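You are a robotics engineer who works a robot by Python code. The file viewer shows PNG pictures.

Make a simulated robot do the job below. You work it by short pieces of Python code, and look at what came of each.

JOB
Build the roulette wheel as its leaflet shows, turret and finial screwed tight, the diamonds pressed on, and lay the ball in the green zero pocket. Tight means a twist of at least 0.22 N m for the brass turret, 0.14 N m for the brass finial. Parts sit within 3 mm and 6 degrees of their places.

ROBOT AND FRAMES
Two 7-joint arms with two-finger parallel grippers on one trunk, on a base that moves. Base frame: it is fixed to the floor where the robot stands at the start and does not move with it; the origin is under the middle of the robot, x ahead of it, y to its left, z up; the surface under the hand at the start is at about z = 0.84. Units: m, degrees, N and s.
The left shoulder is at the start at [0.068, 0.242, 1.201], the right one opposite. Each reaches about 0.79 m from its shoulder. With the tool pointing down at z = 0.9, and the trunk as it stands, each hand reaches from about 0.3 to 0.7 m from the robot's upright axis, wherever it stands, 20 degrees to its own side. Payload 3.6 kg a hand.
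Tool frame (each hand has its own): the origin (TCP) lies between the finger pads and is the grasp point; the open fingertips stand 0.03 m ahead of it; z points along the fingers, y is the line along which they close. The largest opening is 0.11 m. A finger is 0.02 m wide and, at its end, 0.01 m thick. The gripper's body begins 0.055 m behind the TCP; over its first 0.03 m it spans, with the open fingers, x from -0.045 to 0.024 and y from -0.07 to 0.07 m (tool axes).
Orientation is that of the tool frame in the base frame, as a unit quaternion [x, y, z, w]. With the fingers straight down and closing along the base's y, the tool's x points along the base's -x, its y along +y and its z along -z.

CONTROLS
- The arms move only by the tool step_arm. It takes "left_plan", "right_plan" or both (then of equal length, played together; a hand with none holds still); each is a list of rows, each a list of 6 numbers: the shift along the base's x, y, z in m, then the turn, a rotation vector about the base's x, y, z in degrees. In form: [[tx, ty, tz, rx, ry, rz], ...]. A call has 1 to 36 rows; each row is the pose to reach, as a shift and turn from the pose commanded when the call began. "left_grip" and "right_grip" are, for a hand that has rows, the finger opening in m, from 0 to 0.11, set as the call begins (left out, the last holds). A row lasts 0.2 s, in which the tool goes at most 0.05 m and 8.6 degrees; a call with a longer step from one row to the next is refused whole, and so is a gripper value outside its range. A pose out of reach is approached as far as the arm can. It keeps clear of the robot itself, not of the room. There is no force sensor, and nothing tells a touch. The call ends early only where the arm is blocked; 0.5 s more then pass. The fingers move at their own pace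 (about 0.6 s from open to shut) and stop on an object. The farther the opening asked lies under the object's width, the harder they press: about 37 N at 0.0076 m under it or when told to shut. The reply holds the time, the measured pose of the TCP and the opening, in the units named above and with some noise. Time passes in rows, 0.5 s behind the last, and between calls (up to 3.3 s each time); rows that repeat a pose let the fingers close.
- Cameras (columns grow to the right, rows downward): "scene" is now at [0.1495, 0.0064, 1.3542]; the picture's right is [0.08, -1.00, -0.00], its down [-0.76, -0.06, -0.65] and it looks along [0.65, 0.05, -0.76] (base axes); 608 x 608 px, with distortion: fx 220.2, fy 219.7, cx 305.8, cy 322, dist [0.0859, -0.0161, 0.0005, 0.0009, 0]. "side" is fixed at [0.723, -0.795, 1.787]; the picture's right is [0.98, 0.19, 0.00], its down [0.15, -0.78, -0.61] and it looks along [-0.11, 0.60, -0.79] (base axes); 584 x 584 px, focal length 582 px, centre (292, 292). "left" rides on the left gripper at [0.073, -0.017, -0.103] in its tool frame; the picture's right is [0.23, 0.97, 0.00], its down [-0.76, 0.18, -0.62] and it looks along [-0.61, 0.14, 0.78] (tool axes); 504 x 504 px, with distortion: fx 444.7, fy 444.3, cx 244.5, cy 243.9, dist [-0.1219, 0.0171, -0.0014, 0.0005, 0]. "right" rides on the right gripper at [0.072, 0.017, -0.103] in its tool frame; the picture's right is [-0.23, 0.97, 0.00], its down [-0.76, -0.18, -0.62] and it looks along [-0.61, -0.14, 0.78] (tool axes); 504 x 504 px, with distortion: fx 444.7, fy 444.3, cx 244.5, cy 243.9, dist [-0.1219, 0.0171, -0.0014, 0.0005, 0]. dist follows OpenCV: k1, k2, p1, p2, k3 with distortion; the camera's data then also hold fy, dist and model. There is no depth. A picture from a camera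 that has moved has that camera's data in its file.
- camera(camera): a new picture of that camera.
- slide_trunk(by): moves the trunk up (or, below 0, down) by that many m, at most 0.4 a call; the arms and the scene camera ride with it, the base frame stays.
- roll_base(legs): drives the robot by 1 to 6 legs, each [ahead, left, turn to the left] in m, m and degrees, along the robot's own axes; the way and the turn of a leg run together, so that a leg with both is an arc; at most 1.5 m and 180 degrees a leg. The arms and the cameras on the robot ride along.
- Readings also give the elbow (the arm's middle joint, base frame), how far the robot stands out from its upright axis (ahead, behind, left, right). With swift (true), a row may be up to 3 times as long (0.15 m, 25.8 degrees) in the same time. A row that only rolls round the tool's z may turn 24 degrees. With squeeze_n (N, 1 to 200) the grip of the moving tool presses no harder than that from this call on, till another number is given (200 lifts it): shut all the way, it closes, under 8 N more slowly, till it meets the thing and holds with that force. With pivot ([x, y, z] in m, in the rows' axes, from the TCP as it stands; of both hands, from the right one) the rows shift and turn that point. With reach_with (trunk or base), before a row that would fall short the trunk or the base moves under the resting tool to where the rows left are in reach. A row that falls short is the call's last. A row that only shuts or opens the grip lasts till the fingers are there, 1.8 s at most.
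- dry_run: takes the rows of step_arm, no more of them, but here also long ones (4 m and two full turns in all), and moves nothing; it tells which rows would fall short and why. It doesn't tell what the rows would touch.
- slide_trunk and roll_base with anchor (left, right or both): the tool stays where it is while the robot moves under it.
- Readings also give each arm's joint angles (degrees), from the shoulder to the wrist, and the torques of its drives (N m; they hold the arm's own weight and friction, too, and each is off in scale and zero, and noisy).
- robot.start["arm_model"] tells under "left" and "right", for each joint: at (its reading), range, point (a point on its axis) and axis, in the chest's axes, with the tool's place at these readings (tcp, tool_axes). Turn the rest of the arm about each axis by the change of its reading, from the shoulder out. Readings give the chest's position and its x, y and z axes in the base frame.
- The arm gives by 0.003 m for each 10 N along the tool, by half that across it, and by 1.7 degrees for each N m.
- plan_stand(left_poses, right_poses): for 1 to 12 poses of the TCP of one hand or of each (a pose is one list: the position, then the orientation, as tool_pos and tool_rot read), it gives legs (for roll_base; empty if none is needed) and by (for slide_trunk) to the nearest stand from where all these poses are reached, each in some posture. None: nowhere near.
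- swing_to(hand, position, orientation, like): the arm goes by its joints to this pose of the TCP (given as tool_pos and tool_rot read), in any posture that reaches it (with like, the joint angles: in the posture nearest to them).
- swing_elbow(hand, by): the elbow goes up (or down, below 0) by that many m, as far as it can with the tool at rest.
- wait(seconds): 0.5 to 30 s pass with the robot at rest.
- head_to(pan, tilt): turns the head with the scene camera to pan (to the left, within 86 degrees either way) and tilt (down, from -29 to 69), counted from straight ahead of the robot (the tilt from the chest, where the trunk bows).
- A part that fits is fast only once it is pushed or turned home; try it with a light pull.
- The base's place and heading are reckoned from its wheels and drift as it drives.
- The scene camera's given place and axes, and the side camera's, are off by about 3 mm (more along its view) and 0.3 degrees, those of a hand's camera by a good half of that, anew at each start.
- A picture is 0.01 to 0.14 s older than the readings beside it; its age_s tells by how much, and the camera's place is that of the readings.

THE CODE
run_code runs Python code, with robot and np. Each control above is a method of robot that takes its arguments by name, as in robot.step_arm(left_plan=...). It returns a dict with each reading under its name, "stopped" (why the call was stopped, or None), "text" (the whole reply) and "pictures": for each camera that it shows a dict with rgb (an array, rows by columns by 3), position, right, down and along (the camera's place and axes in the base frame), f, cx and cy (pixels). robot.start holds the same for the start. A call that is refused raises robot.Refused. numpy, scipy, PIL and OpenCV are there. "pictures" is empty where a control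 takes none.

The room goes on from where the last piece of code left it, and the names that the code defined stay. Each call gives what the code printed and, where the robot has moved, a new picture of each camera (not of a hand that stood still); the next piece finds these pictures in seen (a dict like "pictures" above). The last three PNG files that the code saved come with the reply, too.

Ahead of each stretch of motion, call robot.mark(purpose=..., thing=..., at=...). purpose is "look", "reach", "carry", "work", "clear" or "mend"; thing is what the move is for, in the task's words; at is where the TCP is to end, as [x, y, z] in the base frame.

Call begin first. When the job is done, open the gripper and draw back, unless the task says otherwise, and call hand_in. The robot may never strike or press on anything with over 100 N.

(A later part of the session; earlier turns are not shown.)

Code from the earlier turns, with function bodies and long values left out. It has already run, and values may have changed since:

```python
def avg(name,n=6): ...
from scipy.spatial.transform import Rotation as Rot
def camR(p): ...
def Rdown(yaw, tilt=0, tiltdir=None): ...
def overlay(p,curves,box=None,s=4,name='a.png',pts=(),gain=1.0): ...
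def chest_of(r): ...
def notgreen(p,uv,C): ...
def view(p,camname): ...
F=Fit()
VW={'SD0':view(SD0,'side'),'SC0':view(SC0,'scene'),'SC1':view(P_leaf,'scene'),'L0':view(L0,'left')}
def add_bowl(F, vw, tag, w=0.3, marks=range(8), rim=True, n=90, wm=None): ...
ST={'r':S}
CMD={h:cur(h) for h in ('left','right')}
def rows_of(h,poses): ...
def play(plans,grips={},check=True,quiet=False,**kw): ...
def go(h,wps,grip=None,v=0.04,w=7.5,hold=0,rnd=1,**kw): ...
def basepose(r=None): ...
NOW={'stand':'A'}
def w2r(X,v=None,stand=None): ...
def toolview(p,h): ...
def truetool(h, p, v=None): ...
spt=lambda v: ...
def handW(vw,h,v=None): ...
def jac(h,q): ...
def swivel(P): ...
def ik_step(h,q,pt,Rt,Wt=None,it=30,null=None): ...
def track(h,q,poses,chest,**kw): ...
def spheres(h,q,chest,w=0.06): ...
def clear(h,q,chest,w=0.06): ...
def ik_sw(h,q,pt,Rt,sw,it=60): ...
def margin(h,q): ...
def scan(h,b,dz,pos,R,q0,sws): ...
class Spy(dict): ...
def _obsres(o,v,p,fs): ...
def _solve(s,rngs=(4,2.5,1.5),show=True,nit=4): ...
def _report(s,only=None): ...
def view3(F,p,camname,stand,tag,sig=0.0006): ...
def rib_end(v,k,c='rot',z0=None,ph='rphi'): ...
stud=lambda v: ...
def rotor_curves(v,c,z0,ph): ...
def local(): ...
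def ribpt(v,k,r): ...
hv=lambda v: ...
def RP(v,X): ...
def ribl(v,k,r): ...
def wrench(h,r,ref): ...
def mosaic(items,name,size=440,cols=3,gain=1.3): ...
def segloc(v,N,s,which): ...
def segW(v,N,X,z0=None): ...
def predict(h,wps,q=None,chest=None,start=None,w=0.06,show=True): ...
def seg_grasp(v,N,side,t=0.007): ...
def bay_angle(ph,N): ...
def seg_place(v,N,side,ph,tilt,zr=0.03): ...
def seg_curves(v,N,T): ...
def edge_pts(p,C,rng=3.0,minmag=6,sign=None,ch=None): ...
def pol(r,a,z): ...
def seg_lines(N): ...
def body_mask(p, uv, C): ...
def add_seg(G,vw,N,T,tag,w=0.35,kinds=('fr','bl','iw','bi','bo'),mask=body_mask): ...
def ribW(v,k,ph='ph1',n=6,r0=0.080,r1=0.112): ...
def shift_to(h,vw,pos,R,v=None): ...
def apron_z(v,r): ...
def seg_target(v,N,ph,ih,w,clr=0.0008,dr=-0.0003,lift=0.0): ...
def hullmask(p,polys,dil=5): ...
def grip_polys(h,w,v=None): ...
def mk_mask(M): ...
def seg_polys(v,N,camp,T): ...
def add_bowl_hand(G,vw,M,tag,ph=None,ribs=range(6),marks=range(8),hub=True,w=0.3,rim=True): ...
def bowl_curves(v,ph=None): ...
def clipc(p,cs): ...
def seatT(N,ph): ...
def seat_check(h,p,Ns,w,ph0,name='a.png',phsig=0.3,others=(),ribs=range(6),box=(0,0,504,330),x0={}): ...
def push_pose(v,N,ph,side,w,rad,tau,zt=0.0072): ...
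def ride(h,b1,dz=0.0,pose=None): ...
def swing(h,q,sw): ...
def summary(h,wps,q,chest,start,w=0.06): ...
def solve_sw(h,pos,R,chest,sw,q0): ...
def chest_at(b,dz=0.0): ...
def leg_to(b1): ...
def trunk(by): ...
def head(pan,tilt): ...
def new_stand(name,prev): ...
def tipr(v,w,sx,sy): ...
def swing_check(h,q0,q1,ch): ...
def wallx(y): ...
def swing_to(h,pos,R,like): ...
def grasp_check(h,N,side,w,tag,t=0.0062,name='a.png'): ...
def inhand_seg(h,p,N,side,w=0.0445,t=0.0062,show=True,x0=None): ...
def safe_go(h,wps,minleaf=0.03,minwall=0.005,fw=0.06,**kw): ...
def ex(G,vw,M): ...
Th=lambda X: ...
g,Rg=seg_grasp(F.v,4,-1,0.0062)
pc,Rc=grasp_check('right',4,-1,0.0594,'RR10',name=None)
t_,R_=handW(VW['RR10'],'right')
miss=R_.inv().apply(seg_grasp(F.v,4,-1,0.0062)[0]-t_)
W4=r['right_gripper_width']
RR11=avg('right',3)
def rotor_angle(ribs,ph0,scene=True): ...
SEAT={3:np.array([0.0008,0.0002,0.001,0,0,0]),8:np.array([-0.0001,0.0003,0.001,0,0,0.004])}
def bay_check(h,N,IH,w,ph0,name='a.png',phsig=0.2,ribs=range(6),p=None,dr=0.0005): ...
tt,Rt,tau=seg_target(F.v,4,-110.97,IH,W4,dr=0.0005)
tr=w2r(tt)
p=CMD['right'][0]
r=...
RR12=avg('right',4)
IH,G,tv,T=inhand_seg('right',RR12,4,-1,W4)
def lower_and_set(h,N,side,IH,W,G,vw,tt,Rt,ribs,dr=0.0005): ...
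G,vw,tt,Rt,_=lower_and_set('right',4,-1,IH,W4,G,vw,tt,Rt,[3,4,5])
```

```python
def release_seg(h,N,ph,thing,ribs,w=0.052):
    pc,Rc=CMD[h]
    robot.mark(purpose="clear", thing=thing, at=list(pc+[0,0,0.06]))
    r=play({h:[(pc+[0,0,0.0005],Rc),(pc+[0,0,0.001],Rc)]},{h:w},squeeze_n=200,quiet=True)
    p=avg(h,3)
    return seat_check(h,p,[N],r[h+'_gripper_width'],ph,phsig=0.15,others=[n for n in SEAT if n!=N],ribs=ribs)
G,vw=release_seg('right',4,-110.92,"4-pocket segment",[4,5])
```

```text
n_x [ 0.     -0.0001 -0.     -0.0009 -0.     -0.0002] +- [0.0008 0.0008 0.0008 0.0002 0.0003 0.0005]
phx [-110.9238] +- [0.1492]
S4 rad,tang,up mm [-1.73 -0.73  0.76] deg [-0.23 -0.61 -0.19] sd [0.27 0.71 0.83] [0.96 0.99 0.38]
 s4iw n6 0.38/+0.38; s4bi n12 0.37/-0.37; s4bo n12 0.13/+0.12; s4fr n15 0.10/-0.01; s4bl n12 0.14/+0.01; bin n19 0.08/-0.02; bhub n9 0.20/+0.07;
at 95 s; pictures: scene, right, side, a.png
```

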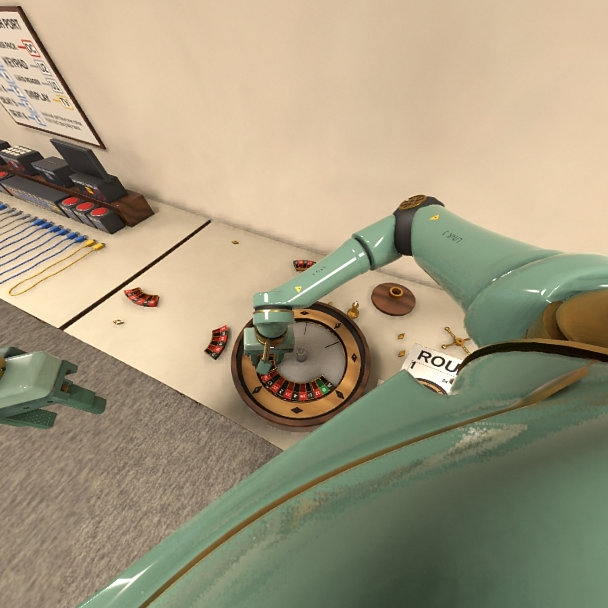

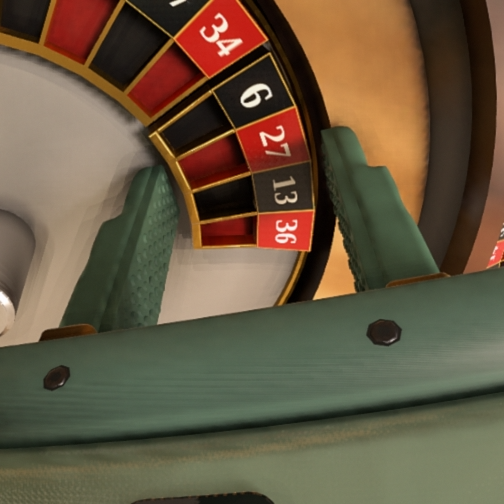

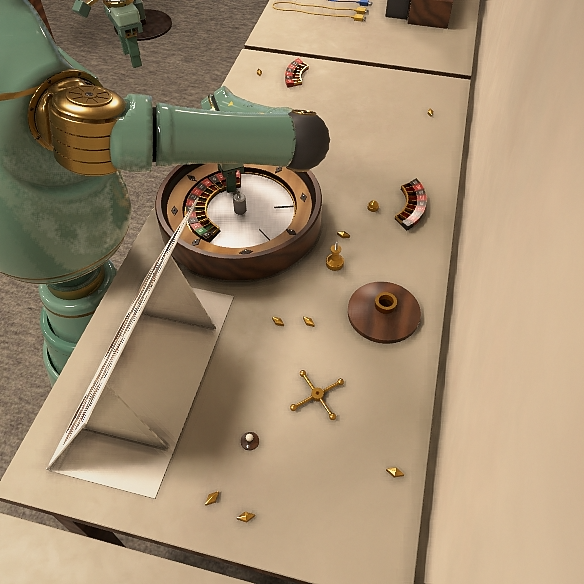

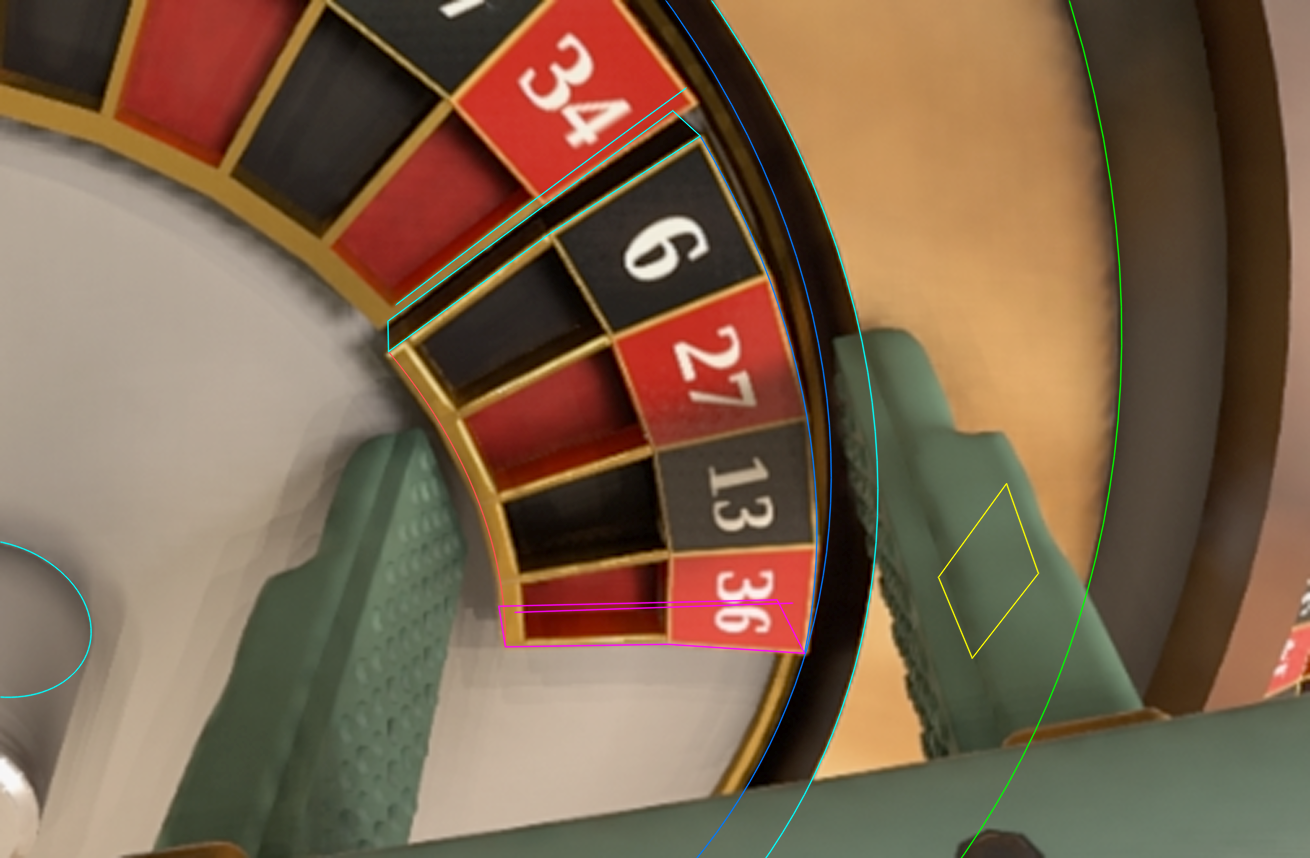

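```python
def push_out(h,N,side,G,vw,thing,rad=0.0738,ribs=range(6),lift=0.06):
    v=G.v; ph=v['phx'][0]; w=ST['r'][h+'_gripper_width']; t_,R_=handW(vw,h,v); tau=np.degrees(np.arccos(-R_.apply([0,0,1])[2]))
    for zt in np.arange(0.0062,0.0095,0.0002):
        a1=push_pose(v,N,ph,side,w,rad,tau,zt)
        if a1[2]>0.0009: break
    p1_,Rc=shift_to(h,vw,a1[0],a1[1],v); print('push',((p1_-CMD[h][0])*1e3).round(1),zt)
    robot.mark(purpose="work", thing=thing, at=list(p1_))
    inw=-pol(1,bay_angle(ph,N),0); up=Rc.apply([0,0,-1]); p0=CMD[h][0]
    play({h:[(p0+(p1_-p0)*f+[0,0,(p1_-p0)[2]*(1-f)*0.7],Rc) for f in (0.35,0.7,1.0)]},quiet=True)
    robot.mark(purpose="clear", thing=thing, at=list(p1_+up*lift))
    safe_go(h,[(p1_+inw*0.0015+up*0.002,None,0.003),(p1_+inw*0.002+up*0.015,None,0.012),(p1_+up*lift,None,0.03)],quiet=True)
    return avg(h,4)
RR13=push_out('right',4,-1,G,vw,"4-pocket segment")
G,vw=seat_check('right',RR13,[4,8],0.0526,-110.92,phsig=0.15,others=[3],ribs=[4,5])
```

```text
push [-2.9  3.9  0.5] 0.0063999999999999994
model: leaf 0.082 wall 0.221 low 0.125 margin 25 j4 [  87.   37. -106.  119. -130.   75.  -92.]
n_x [ 0.0001 -0.0002  0.     -0.0013 -0.0006 -0.0003] +- [0.0008 0.0008 0.0008 0.0002 0.0003 0.0006]
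phx [-110.9175] +- [0.1485]
S4 rad,tang,up mm [ 0.79 -0.67  0.21] deg [-0.54 -0.52  0.11] sd [0.38 0.72 1.23] [1.43 1.5  0.47]
S8 rad,tang,up mm [-0.68  0.68  0.24] deg [-0.2   0.01  0.5 ] sd [0.72 0.52 1.75] [2.11 2.21 0.79]
 s4iw n8 0.41/+0.41; s4bi n12 0.35/-0.35; s4bo n12 0.06/+0.06; s4fr n15 0.11/-0.09; s4bl n12 0.09/+0.09; s8iw n8 0.05/-0.02; s8bi n3 0.06/+0.06; s8fr n7 0.04/+0.01; bin n52 0.08/+0.04; bout n11 0.88/-0.88; bhub n15 0.19/-0.12;
at 97 s; pictures: scene, right, side, a.png
```

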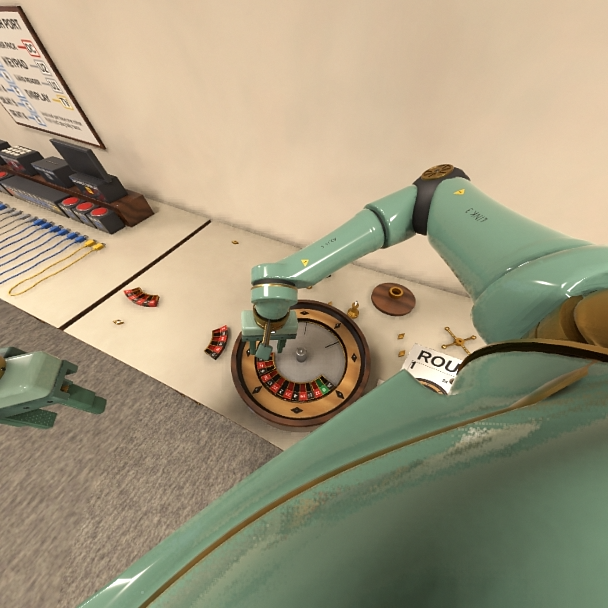

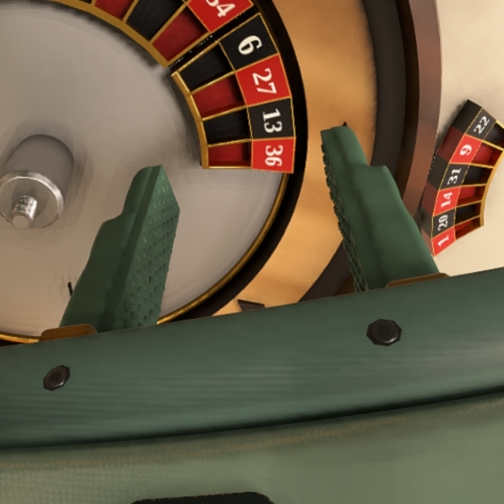

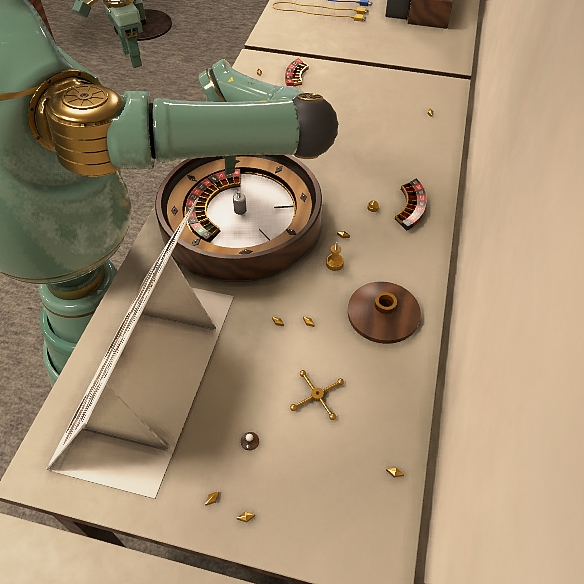

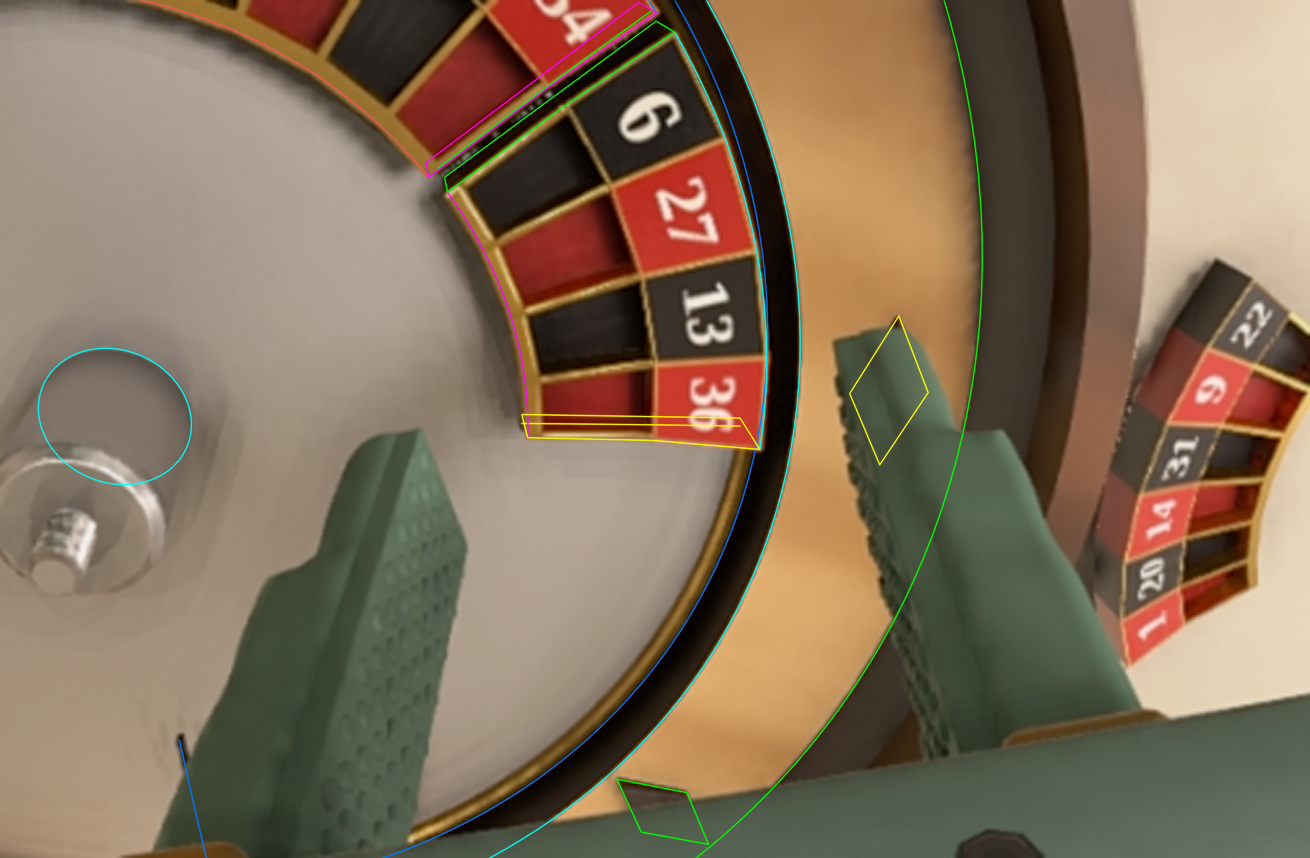

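```python
SEAT[4]=np.array([0.0008,-0.0006,0.0008,0,0,0]); SEAT[8]=np.array([-0.0003,0.0005,0.0009,0,0,0.005])
def approach_seg(h,N,side,thing,via,tag,grip=0.06,hov=0.055):
    g,Rg=seg_grasp(F.v,N,side,0.0062); gr=w2r(g)
    robot.mark(purpose="reach", thing=thing, at=list(gr))
    r=safe_go(h,via+[(gr+[0,0,hov+0.03],Rg),(gr+[0,0,hov],Rg,0.025)],grip=grip,v=0.045,w=8.2)
    p=avg(h,4); vw=view3(F,p,h,NOW['stand'],tag,0.001); VW[tag]=vw
    add_seg(F,vw,N,lambda v,X:segW(v,N,X),tag+'s',mask=mk_mask(hullmask(p,grip_polys(h,r[h+'_gripper_width']),3)))
    F.solve((7,2.5,1.2),show=('S%d'%N,'n_'+tag,'d_'+NOW['stand'])); F.report(tag); v=F.v
    overlay(vw(v),seg_curves(v,N,lambda X:segW(v,N,X)),(60,0,440,300),3,'a.png',gain=1.3)
    return vw
def grab_seg(h,N,side,vw,tag,force=20):
    g,Rg=seg_grasp(F.v,N,side,0.0062); pc,Rc=shift_to(h,vw,g,Rg)
    r=safe_go(h,[(pc+[0,0,0.02],Rc,0.025),(pc,None,0.012)],quiet=True)
    pc,Rc=grasp_check(h,N,side,r[h+'_gripper_width'],tag,name=None)
    t_,R_=handW(VW[tag],h); miss=R_.inv().apply(seg_grasp(F.v,N,side,0.0062)[0]-t_)
    assert np.abs(miss).max()<0.003
    r=play({h:[(pc,Rc)]*4},{h:0.0},squeeze_n=force); W=r[h+'_gripper_width']
    assert 0.041<W<0.047
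    IH,G,tv,T=inhand_seg(h,avg(h,3),N,side,W); return IH,W
vw=approach_seg('right',6,1,"6-pocket segment",[([0.40,0.23,0.985],Rdown(27))],'RR14')
```

```text
model: leaf 0.099 wall 0.226 low 0.146 margin 21 j2 [  83.   -2. -105.   52. -114.   85. -112.]
right pos [0.4029 0.3455 0.9302] yaw 17.7 z-axis [ 0.002 -0.002 -1.   ] w 0.0601 err mm [ 0.4 -0.2 -0.2] 
   q [83.5, -2.1, -105.8, 51.7, -113.7, 84.7, -112.4] tau [16.28, -0.05, 5.55, -0.52, -0.14, -0.22, -0.02] elbow [0.4688, 0.0779, 1.214]
t 99.0 base [0.0965, -0.0913, 54.5] chest [0.1145, -0.0669, 1.2813] stopped: None
S6 [  0.3738   0.4376 -72.5119] +- [0.0008 0.0009 0.2125]
d_R [-0.0006  0.0005 -0.0019] +- [0.0007 0.0011 0.0017]
n_RR14 [-0.     -0.     -0.     -0.0002  0.0002 -0.0001] +- [0.0008 0.0008 0.0008 0.0007 0.0006 0.0007]
 RR14sbi n18 0.10/-0.08; RR14sbo n12 0.07/+0.03; RR14sfr n25 0.05/-0.04; RR14sbl n20 0.12/+0.08;
at 99 s; pictures: scene, right, side, a.png
```

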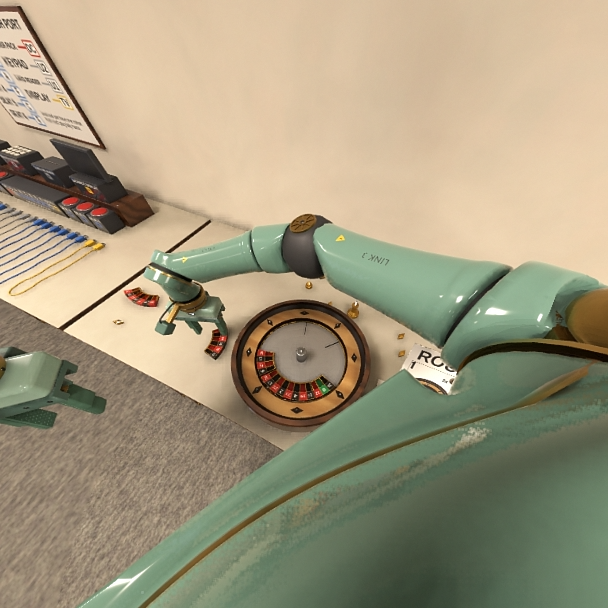

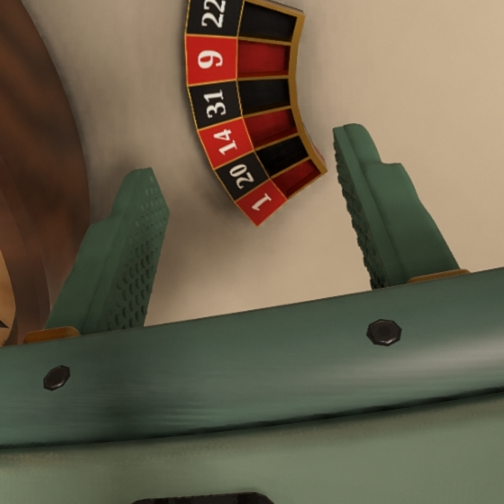

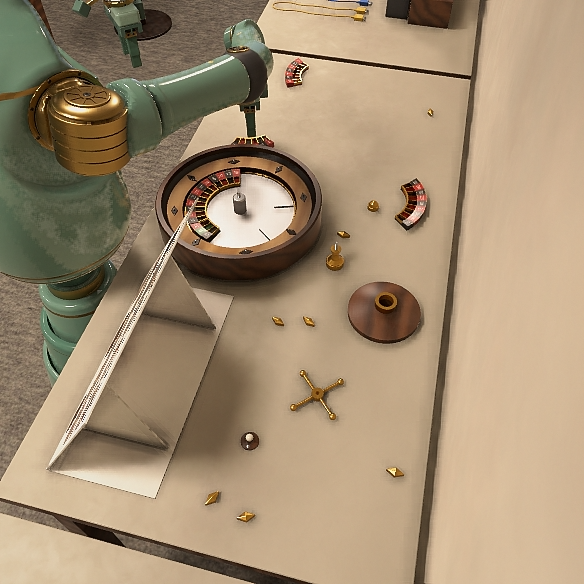

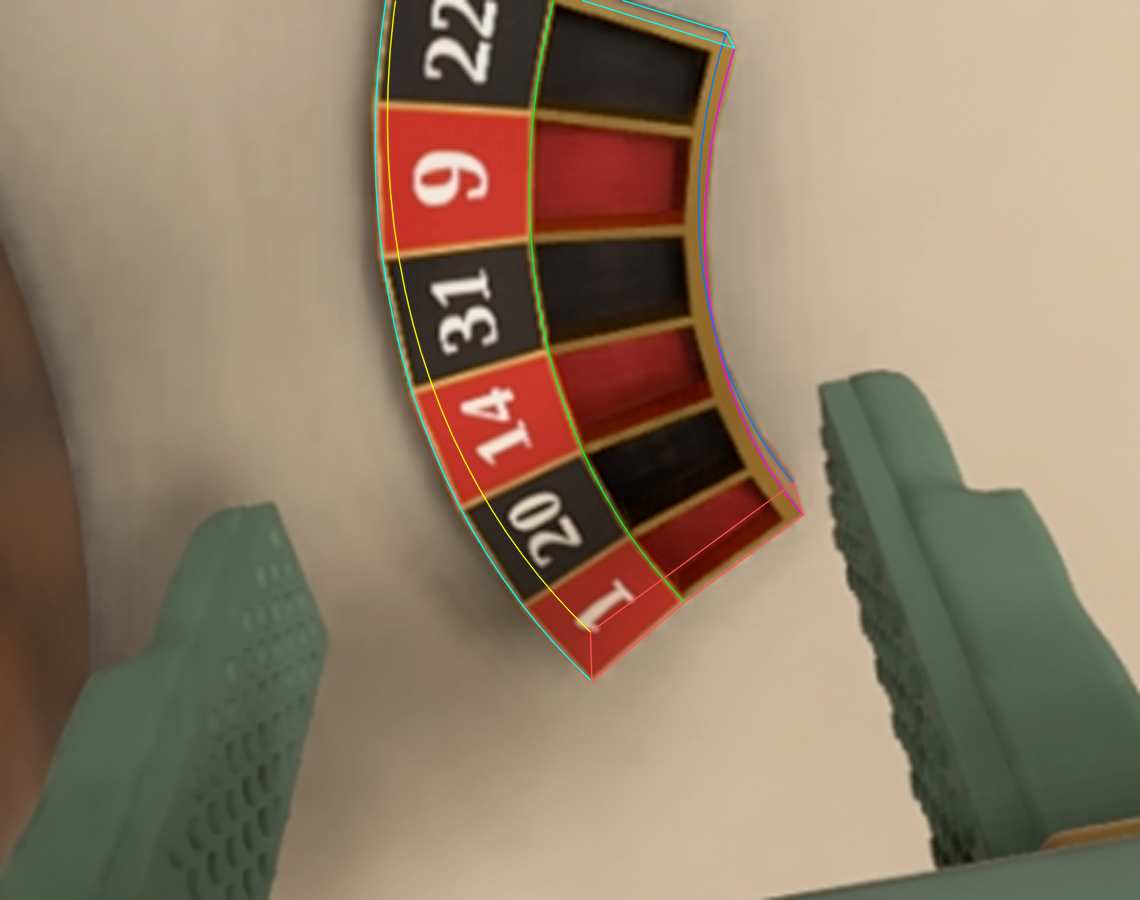

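```python
IH,W6=grab_seg('right',6,1,vw,'RR15')
ph=rotor_angle([4,5],-110.92)
tt,Rt,tau=seg_target(F.v,6,-110.92,IH,W6,dr=0.001); tr=w2r(tt); p=CMD['right'][0]; print(tr,tau)
robot.mark(purpose="carry", thing="6-pocket segment", at=list(tr))
r=safe_go('right',[(p+[0,0,0.02],None,0.012),(p+[0.005,-0.005,0.11],Rdown(22)),([0.49,0.17,0.995],Rdown(55)),(tr+[0,0.005,0.07],Rt),(tr+[0,0,0.03],None,0.018)],v=0.042,w=8)
RR16=avg('right',4); IH,G,tv,T=inhand_seg('right',RR16,6,1,W6)
G,vw,tt,Rt,_=bay_check('right',6,IH,W6,-110.92,p=RR16,ribs=[4,5],dr=0.001)
```

```text
model: leaf 0.088 wall 0.375 low 0.092 margin 17 j2 [  76.   -6. -106.   40. -114.   79. -116.]
sg [0.0744 0.0106 0.0982 0.011  0.1183 0.0146 0.0014] +- [0.0004 0.0005 0.0004 0.0005 0.0004 0.0005 0.0002]
S6 [  0.3738   0.4377 -72.5172] +- [0.0008 0.0008 0.168 ]
n_RR15 [-0.     -0.     -0.     -0.      0.0001 -0.0001] +- [0.0008 0.0008 0.0008 0.0005 0.0005 0.0006]
 RR15siw n3 0.06/-0.05; RR15sbi n18 0.08/-0.07; RR15sbo n14 0.08/+0.04; RR15sfr n25 0.05/-0.05; RR15sbl n20 0.15/+0.13;
tool-frame miss mm [-0.1221  0.1188  0.0988] [-0.189  -0.2357  0.1851]
right pos [0.4018 0.3471 0.8756] yaw 17.2 z-axis [ 0.002 -0.002 -1.   ] w 0.0447 err mm [-1.   0.8  0.1] 
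   q [76.6, -6.7, -106.7, 40.1, -113.6, 79.7, -115.7] tau [17.0, -1.19, 4.68, -0.42, -0.05, -0.14, -0.08] elbow [0.4382, 0.0815, 1.1785]
t 101.6 base [0.0965, -0.0912, 54.5] chest [0.1147, -0.0669, 1.2813] stopped: None
in hand mm [-0.5  -0.39 -0.13] deg [-0.24  0.13 -0.2 ] sd [0.27 0.11 0.48] [0.57 0.46 0.2 ]
 ihiw n5 0.27/+0.11; ihbi n18 0.10/-0.08; ihbo n10 0.12/+0.12; ihfr n25 0.06/-0.06; ihbl n19 0.13/+0.07;
phx [-110.9544] +- [0.5865]
n_x [-0.      0.0002 -0.      0.0004  0.0001 -0.0001] +- [0.0007 0.0007 0.0008 0.0005 0.0005 0.0008]
 rb0 n12 0.07/-0.02; rb1 n11 0.11/-0.03;
[0.5253 0.0689 0.9113] 9.9
model: leaf 0.076 wall 0.197 low 0.095 margin 17 j2 [ 100.   47. -128.  120. -134.   79. -145.]
right pos [0.5236 0.0698 0.9418] yaw 76.2 z-axis [ 0.168 -0.043 -0.985] w 0.0447 err mm [-1.7  0.9  0.5] 
   q [100.1, 47.0, -127.7, 120.4, -134.0, 80.2, -145.4] tau [11.98, 0.18, 5.92, 0.9, -0.19, -0.06, 0.01] elbow [0.629, -0.1259, 1.2844]
t 105.2 base [0.0965, -0.0913, 54.5] chest [0.1155, -0.0673, 1.2788] stopped: None
in hand mm [-0.53 -0.39 -0.13] deg [-0.19  0.17 -0.2 ] sd [0.3  0.12 0.53] [0.57 0.48 0.2 ]
 ihiw n2 0.26/+0.26; ihbi n18 0.09/-0.05; ihbo n9 0.15/+0.15; ihfr n25 0.05/-0.04; ihbl n19 0.14/+0.09;
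n_x [-0.      0.      0.      0.      0.0004 -0.0003] +- [0.0008 0.0008 0.0008 0.0003 0.0004 0.0007]
phx [-110.931] +- [0.1692]
 bout n25 0.23/-0.23; bmk n9 0.14/+0.14; brib n3 0.06/+0.06; bhub n2 1.28/+1.28;
to go rad/tang/z mm [  0.26   0.42 -29.73] deg [ 0.28 -0.02  0.09] tau 9.9
at 105 s; pictures: scene, right, side, a.png
```

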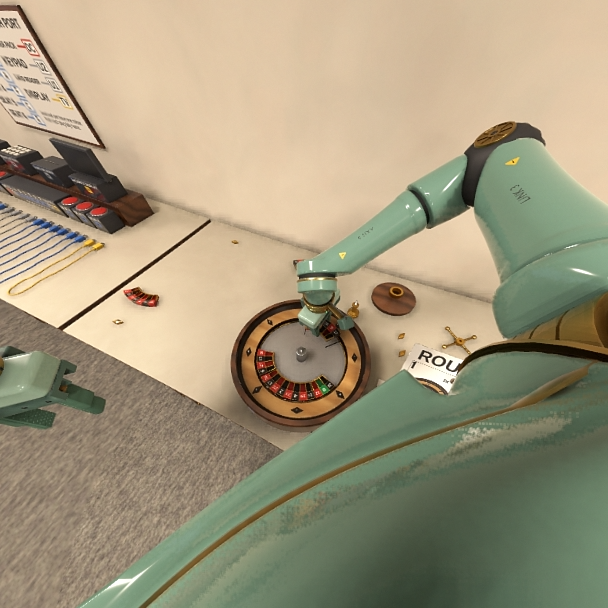

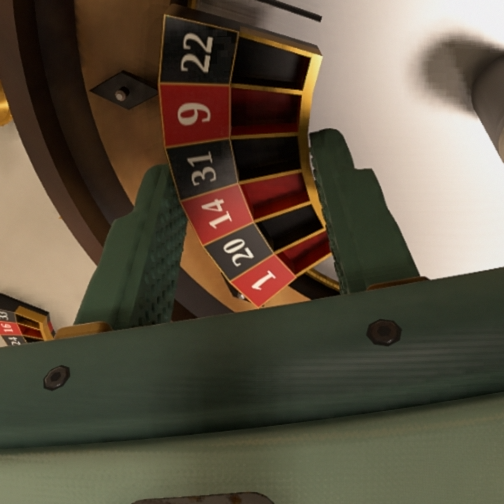

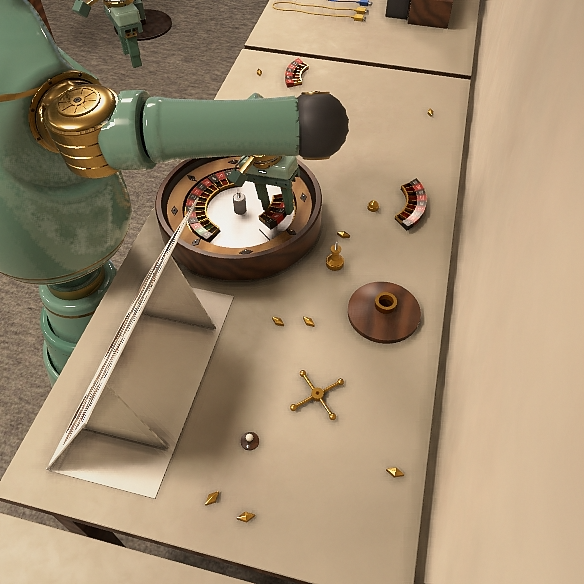

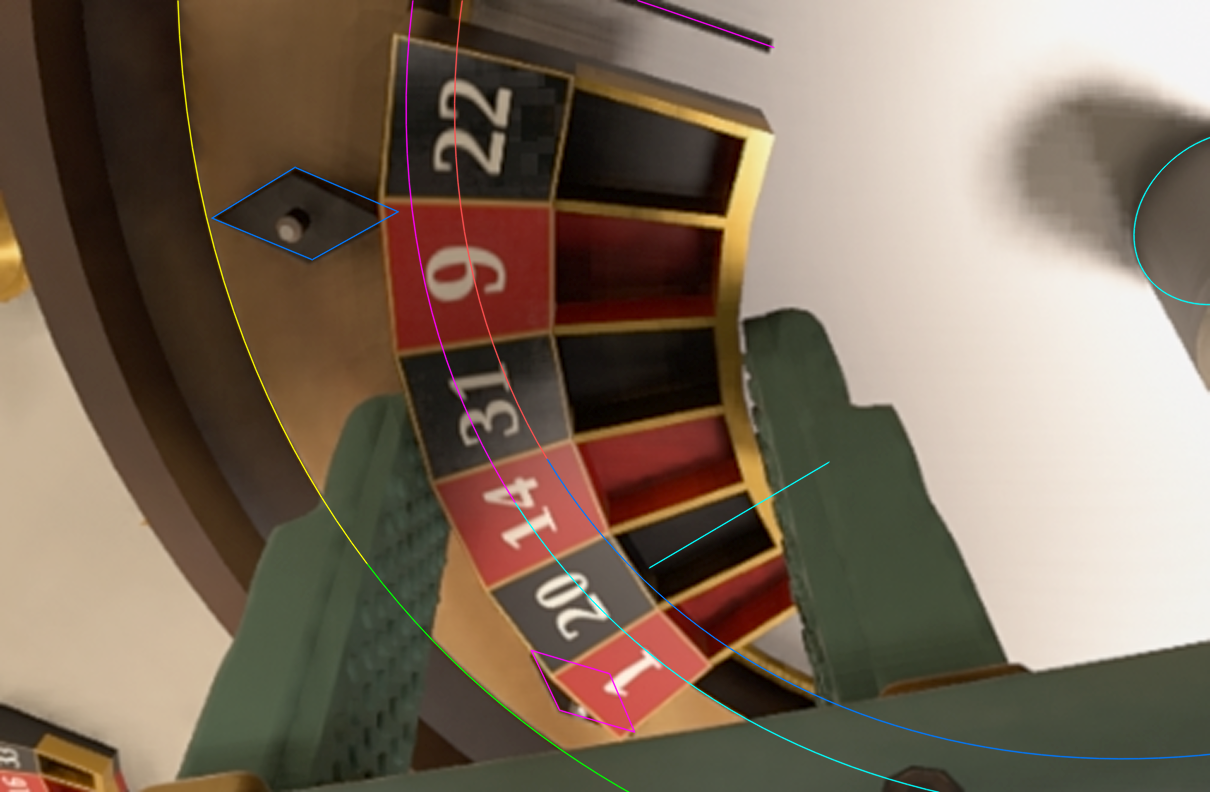

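```python
G,vw,tt,Rt,_=lower_and_set('right',6,1,IH,W6,G,vw,tt,Rt,[4,5],dr=0.001)
```

```text
model: leaf 0.077 wall 0.197 low 0.130 margin 19 j3 [  96.   46. -128.  118. -136.   77. -144.]
n_x [-0.      0.      0.      0.0005  0.0002  0.    ] +- [0.0008 0.0008 0.0008 0.0002 0.0003 0.0005]
phx [-110.9787] +- [0.1509]
 bin n15 0.11/+0.09; bmk n12 0.62/+0.41; brib n6 0.11/+0.11; bhub n2 0.34/+0.34;
to go rad/tang/z mm [ 0.07 -0.54 -4.62] deg [-0.38  0.19 -0.06] tau 9.9
right pos [0.5254 0.0701 0.9126] yaw 76.1 z-axis [ 0.171 -0.043 -0.984] w 0.0447 err mm [-0.1  1.4  0.9] 
   q [95.7, 45.4, -128.2, 117.0, -136.2, 77.2, -143.5] tau [11.91, 0.79, 5.83, 1.26, -0.23, -0.12, -0.01] elbow [0.6261, -0.1171, 1.2667]
t 107.7 base [0.0965, -0.0913, 54.5] chest [0.1154, -0.0675, 1.2788] stopped: None
force [ 0.3 -0.2  0.2]
in hand mm [-0.51 -0.4  -0.16] deg [-0.17  0.18 -0.2 ] sd [0.26 0.1  0.45] [0.56 0.43 0.18]
 ihiw n6 0.16/+0.16; ihbi n18 0.12/-0.08; ihbo n12 0.20/+0.20; ihfr n25 0.04/-0.04; ihbl n19 0.12/+0.08;
n_x [-0.      0.0001  0.0001  0.0016 -0.0002  0.0001] +- [0.0008 0.0008 0.0008 0.0003 0.0003 0.0009]
phx [-110.931] +- [0.2]
 bin n21 0.39/+0.35; bout n2 1.37/-1.37; bmk n14 0.68/+0.44;
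to go rad/tang/z mm [-0.35 -0.13 -0.31] deg [0.33 0.03 0.08] tau 9.9
at 108 s; pictures: scene, right, side, b.png, a.png
```

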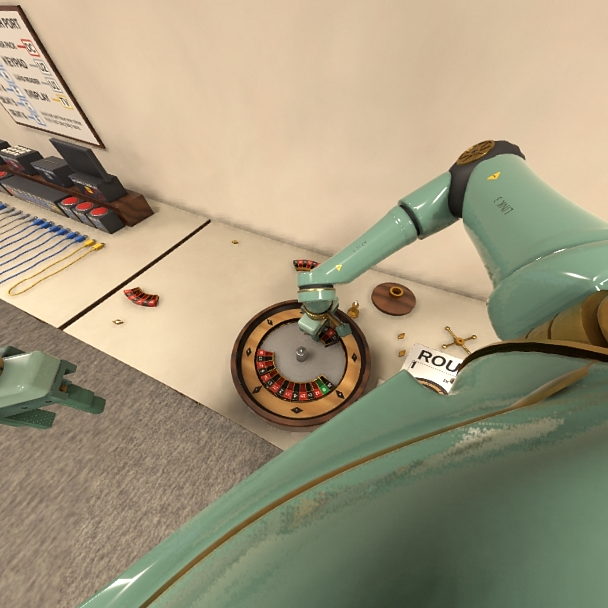

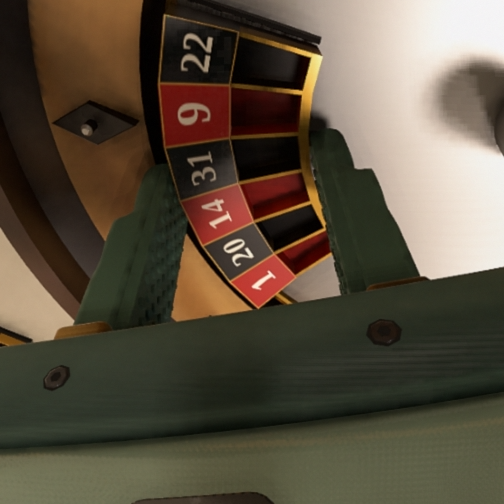

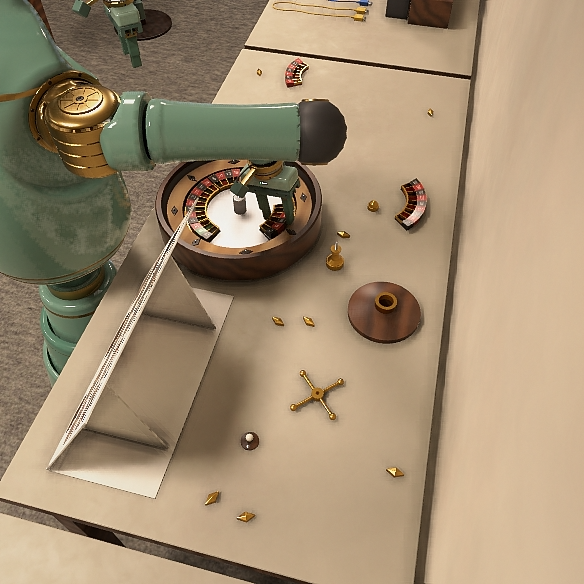

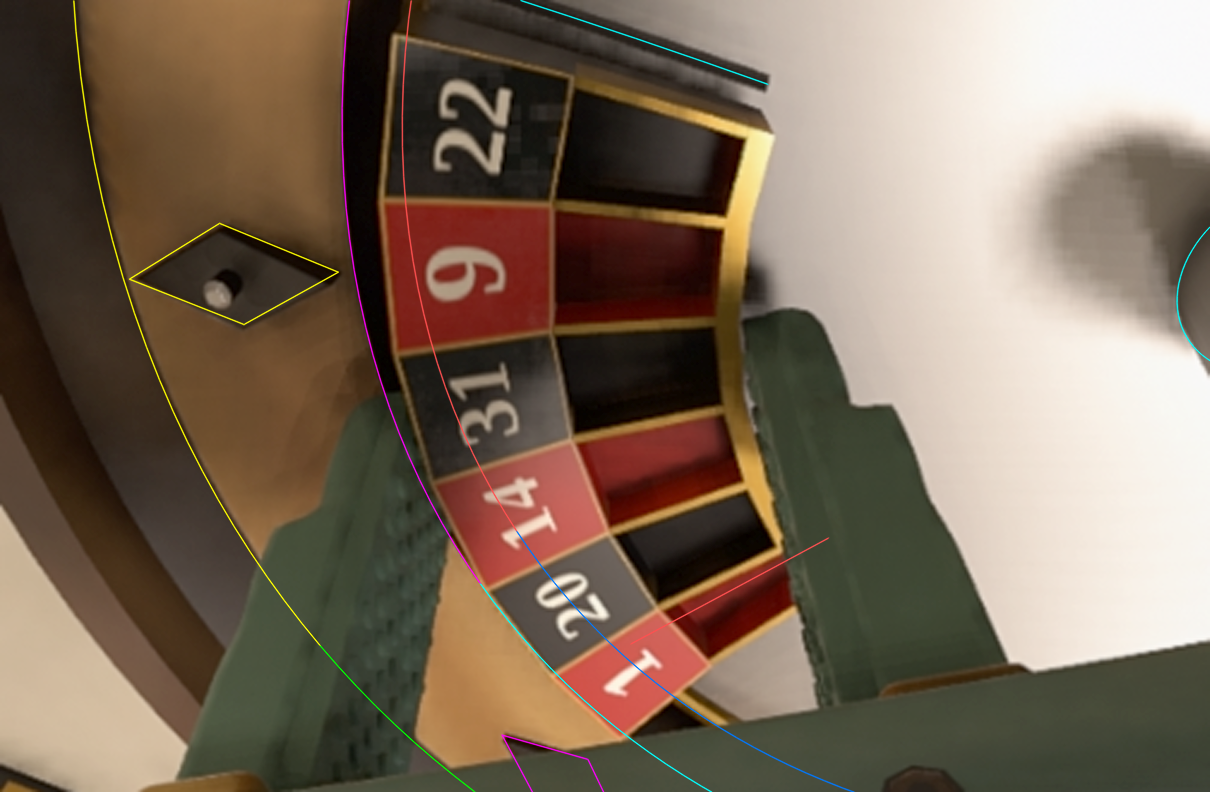

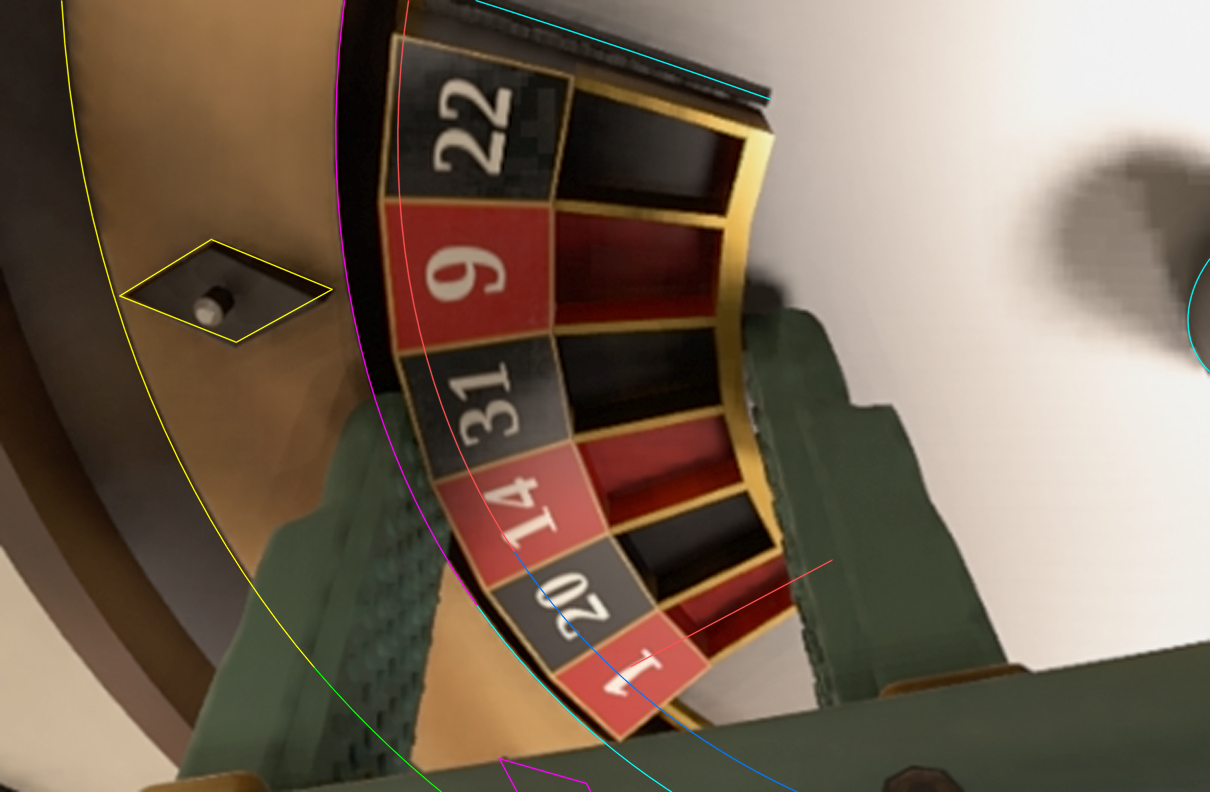

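```python
RR17=_
G,vw=release_seg('right',6,-110.95,"6-pocket segment",[4,5])
```

```text
n_x [-0.      0.0001  0.0001  0.0016 -0.0001  0.0002] +- [0.0008 0.0008 0.0008 0.0003 0.0003 0.0008]
phx [-110.95] +- [0.1492]
S6 rad,tang,up mm [ 0.5  -0.11  0.35] deg [-0.23  0.04  0.11] sd [0.49 0.53 0.83] [0.49 0.64 0.29]
 s6iw n8 0.25/+0.16; s6bi n18 0.20/-0.19; s6bo n18 0.11/+0.11; s6fr n25 0.03/-0.01; s6bl n20 0.11/+0.01; bin n25 0.36/+0.23; bout n1 1.10/-1.10; bmk n13 0.54/+0.26;
at 109 s; pictures: scene, right, side, a.png
```

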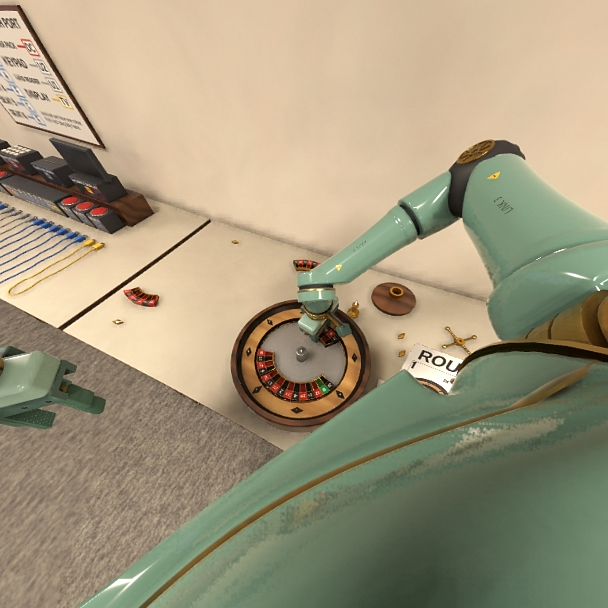

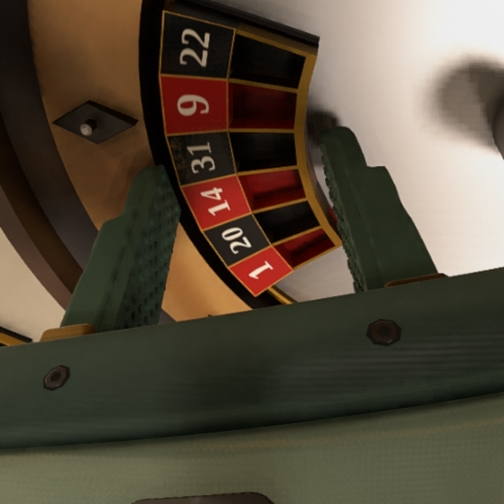

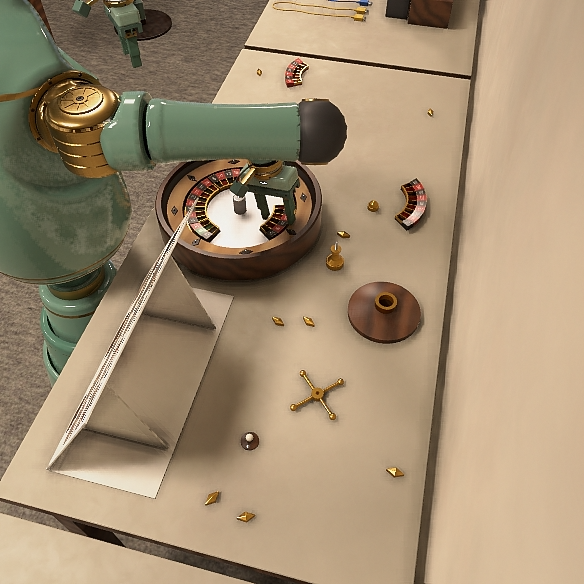

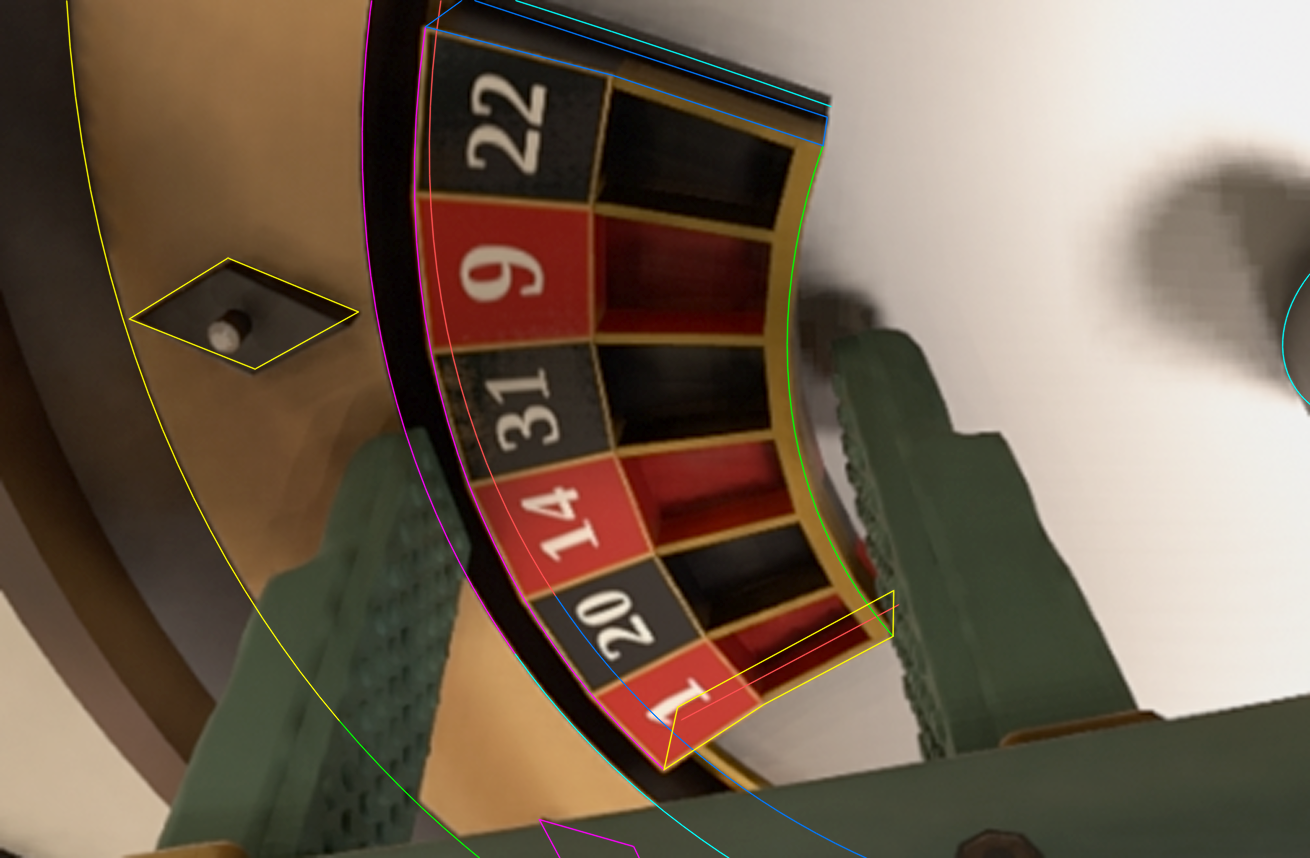

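```python
SEAT[6]=np.array([0.0004,-0.0001,0.0006,0,0,0.002]); RR18=avg('right',3)
def as_if(b1,wps):
    # the same poses relative to the robot, were the base at b1
    b0=basepose(); Rz=Rot.from_euler('z',b0[2]-b1[2],degrees=True)
    return [(Rz.apply(np.array(w[0],float)-[b1[0],b1[1],0])+[b0[0],b0[1],0],None if w[1] is None else Rz*w[1]) for w in wps]
def dry_long(h,wps):
    ps=[];st=CMD[h]
    for w in wps:
        R=w[1] if w[1] is not None else st[1]; n=int(np.degrees((R*st[1].inv()).magnitude())//60)+1
        for k in range(1,n+1): ps.append((st[0]+(np.array(w[0])-st[0])*k/n,Rot.from_rotvec((R*st[1].inv()).as_rotvec()*k/n)*st[1]))
        st=ps[-1]
    return '%d rows: '%len(ps)+robot.dry_run(**{h+'_plan':rows_of(h,ps)})['text'][:230]
v=F.v; up0=[(CMD['right'][0]+[0,0,0.08],None)]
g9,R9=seg_grasp(v,9,-1); p9,Rp9=seg_place(v,9,-1,-111,9)
for b in ((0.10,0.085,56),(0.10,0.10,54)):
    wp=[([0.62,0.2,1.0],Rdown(0)),(g9+[0,0,0.08],R9),(g9,R9),(g9+[0,0,0.11],R9),(p9+[0,0,0.08],Rp9),(p9,Rp9)]
    print(b,dry_long('right',up0+as_if(b,wp)))
    summary('right',up0+as_if(b,wp),np.array(ST['r']['right_joint angles']),chest_of(ST['r']),CMD['right'])
B3=np.r_[v['B'],0]
for b in ((0.10,0.085,31),(0.085,0.03,28),(0.09,0.06,36)):
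    for z in (0.96,1.03):
        wp=[(B3+[0,0,z],Rdown(y)) for y in (60,0,-60,-120,-180,-230)]
        print(b,z,dry_long('right',up0+as_if(b,wp)))
    print('  finial',dry_long('right',up0+as_if(b,[([0.725,0.185,0.875],Rdown(0))])))
```

```text
(0.1, 0.085, 56) 10 rows: right hand would fall short: row 9 (row 9: joint 4 at its end (1 is at the shoulder); short by 0.02 m and 3.0 degrees; another posture of the arm reaches the last pose; with reach_with the robot looks for a place from which the ro
    73/19j3 77/20j4 105/29j3 84/38j3 94/36j3 38/0j4! 30/0j4 end [  84.   67. -125.  137. -159.   75.  -29.]
(0.1, 0.1, 54) 10 rows: right hand would fall short: row 9 (row 9: joint 4 at its end (1 is at the shoulder); short by 0.023 m and 4.0 degrees; another posture of the arm reaches the last pose; with reach_with the robot looks for a place from which the r
    73/19j3 77/20j4 104/29j3 83/38j3 93/36j3 38/0j4! 28/0j4! end [  84.   67. -125.  138. -159.   75.  -31.]
(0.1, 0.085, 31) 0.96 8 rows: right hand would fall short: row 6, 7, 8 (row 6: joint 3, 7 at its end (1 is at the shoulder); short by 0.001 m and 81.0 degrees; another posture of the arm reaches the last pose; with reach_with the robot looks for a place from w
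(0.1, 0.085, 31) 1.03 8 rows: right hand would fall short: row 6, 7, 8 (row 6: joint 3, 4, 7 at its end (1 is at the shoulder); short by 0.002 m and 86.0 degrees; another posture of the arm reaches the last pose; with reach_with the robot looks for a place fro
  finial 2 rows: every row is in reach
(0.085, 0.03, 28) 0.96 8 rows: right hand would fall short: row 6, 7, 8 (row 6: joint 3, 7 at its end (1 is at the shoulder); short by 0.003 m and 85.0 degrees; another posture of the arm reaches the last pose; with reach_with the robot looks for a place from w
(0.085, 0.03, 28) 1.03 8 rows: right hand would fall short: row 6, 7, 8 (row 6: joint 3, 7 at its end (1 is at the shoulder); short by 0.001 m and 98.0 degrees; another posture of the arm reaches the last pose; with reach_with the robot looks for a place from w
  finial 2 rows: right hand would fall short: row 2 (row 2: the arm is stretched; short by 0.029 m and 5.0 degrees; the last pose is in reach with the trunk moved by -0.15 m; with reach_with the robot looks for a place from which the rows are in r
(0.09, 0.06, 36) 0.96 8 rows: right hand would fall short: row 7, 8 (row 7: joint 3, 7 at its end (1 is at the shoulder); short by 0.003 m and 54.0 degrees; another posture of the arm reaches the last pose; with reach_with the robot looks for a place from whic
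(0.09, 0.06, 36) 1.03 8 rows: right hand would fall short: row 7, 8 (row 7: joint 3, 4, 7 at its end (1 is at the shoulder); short by 0.002 m and 60.0 degrees; another posture of the arm reaches the last pose; with reach_with the robot looks for a place from w
  finial 2 rows: every row is in reach
at 109 s; pictures: scene, side
```

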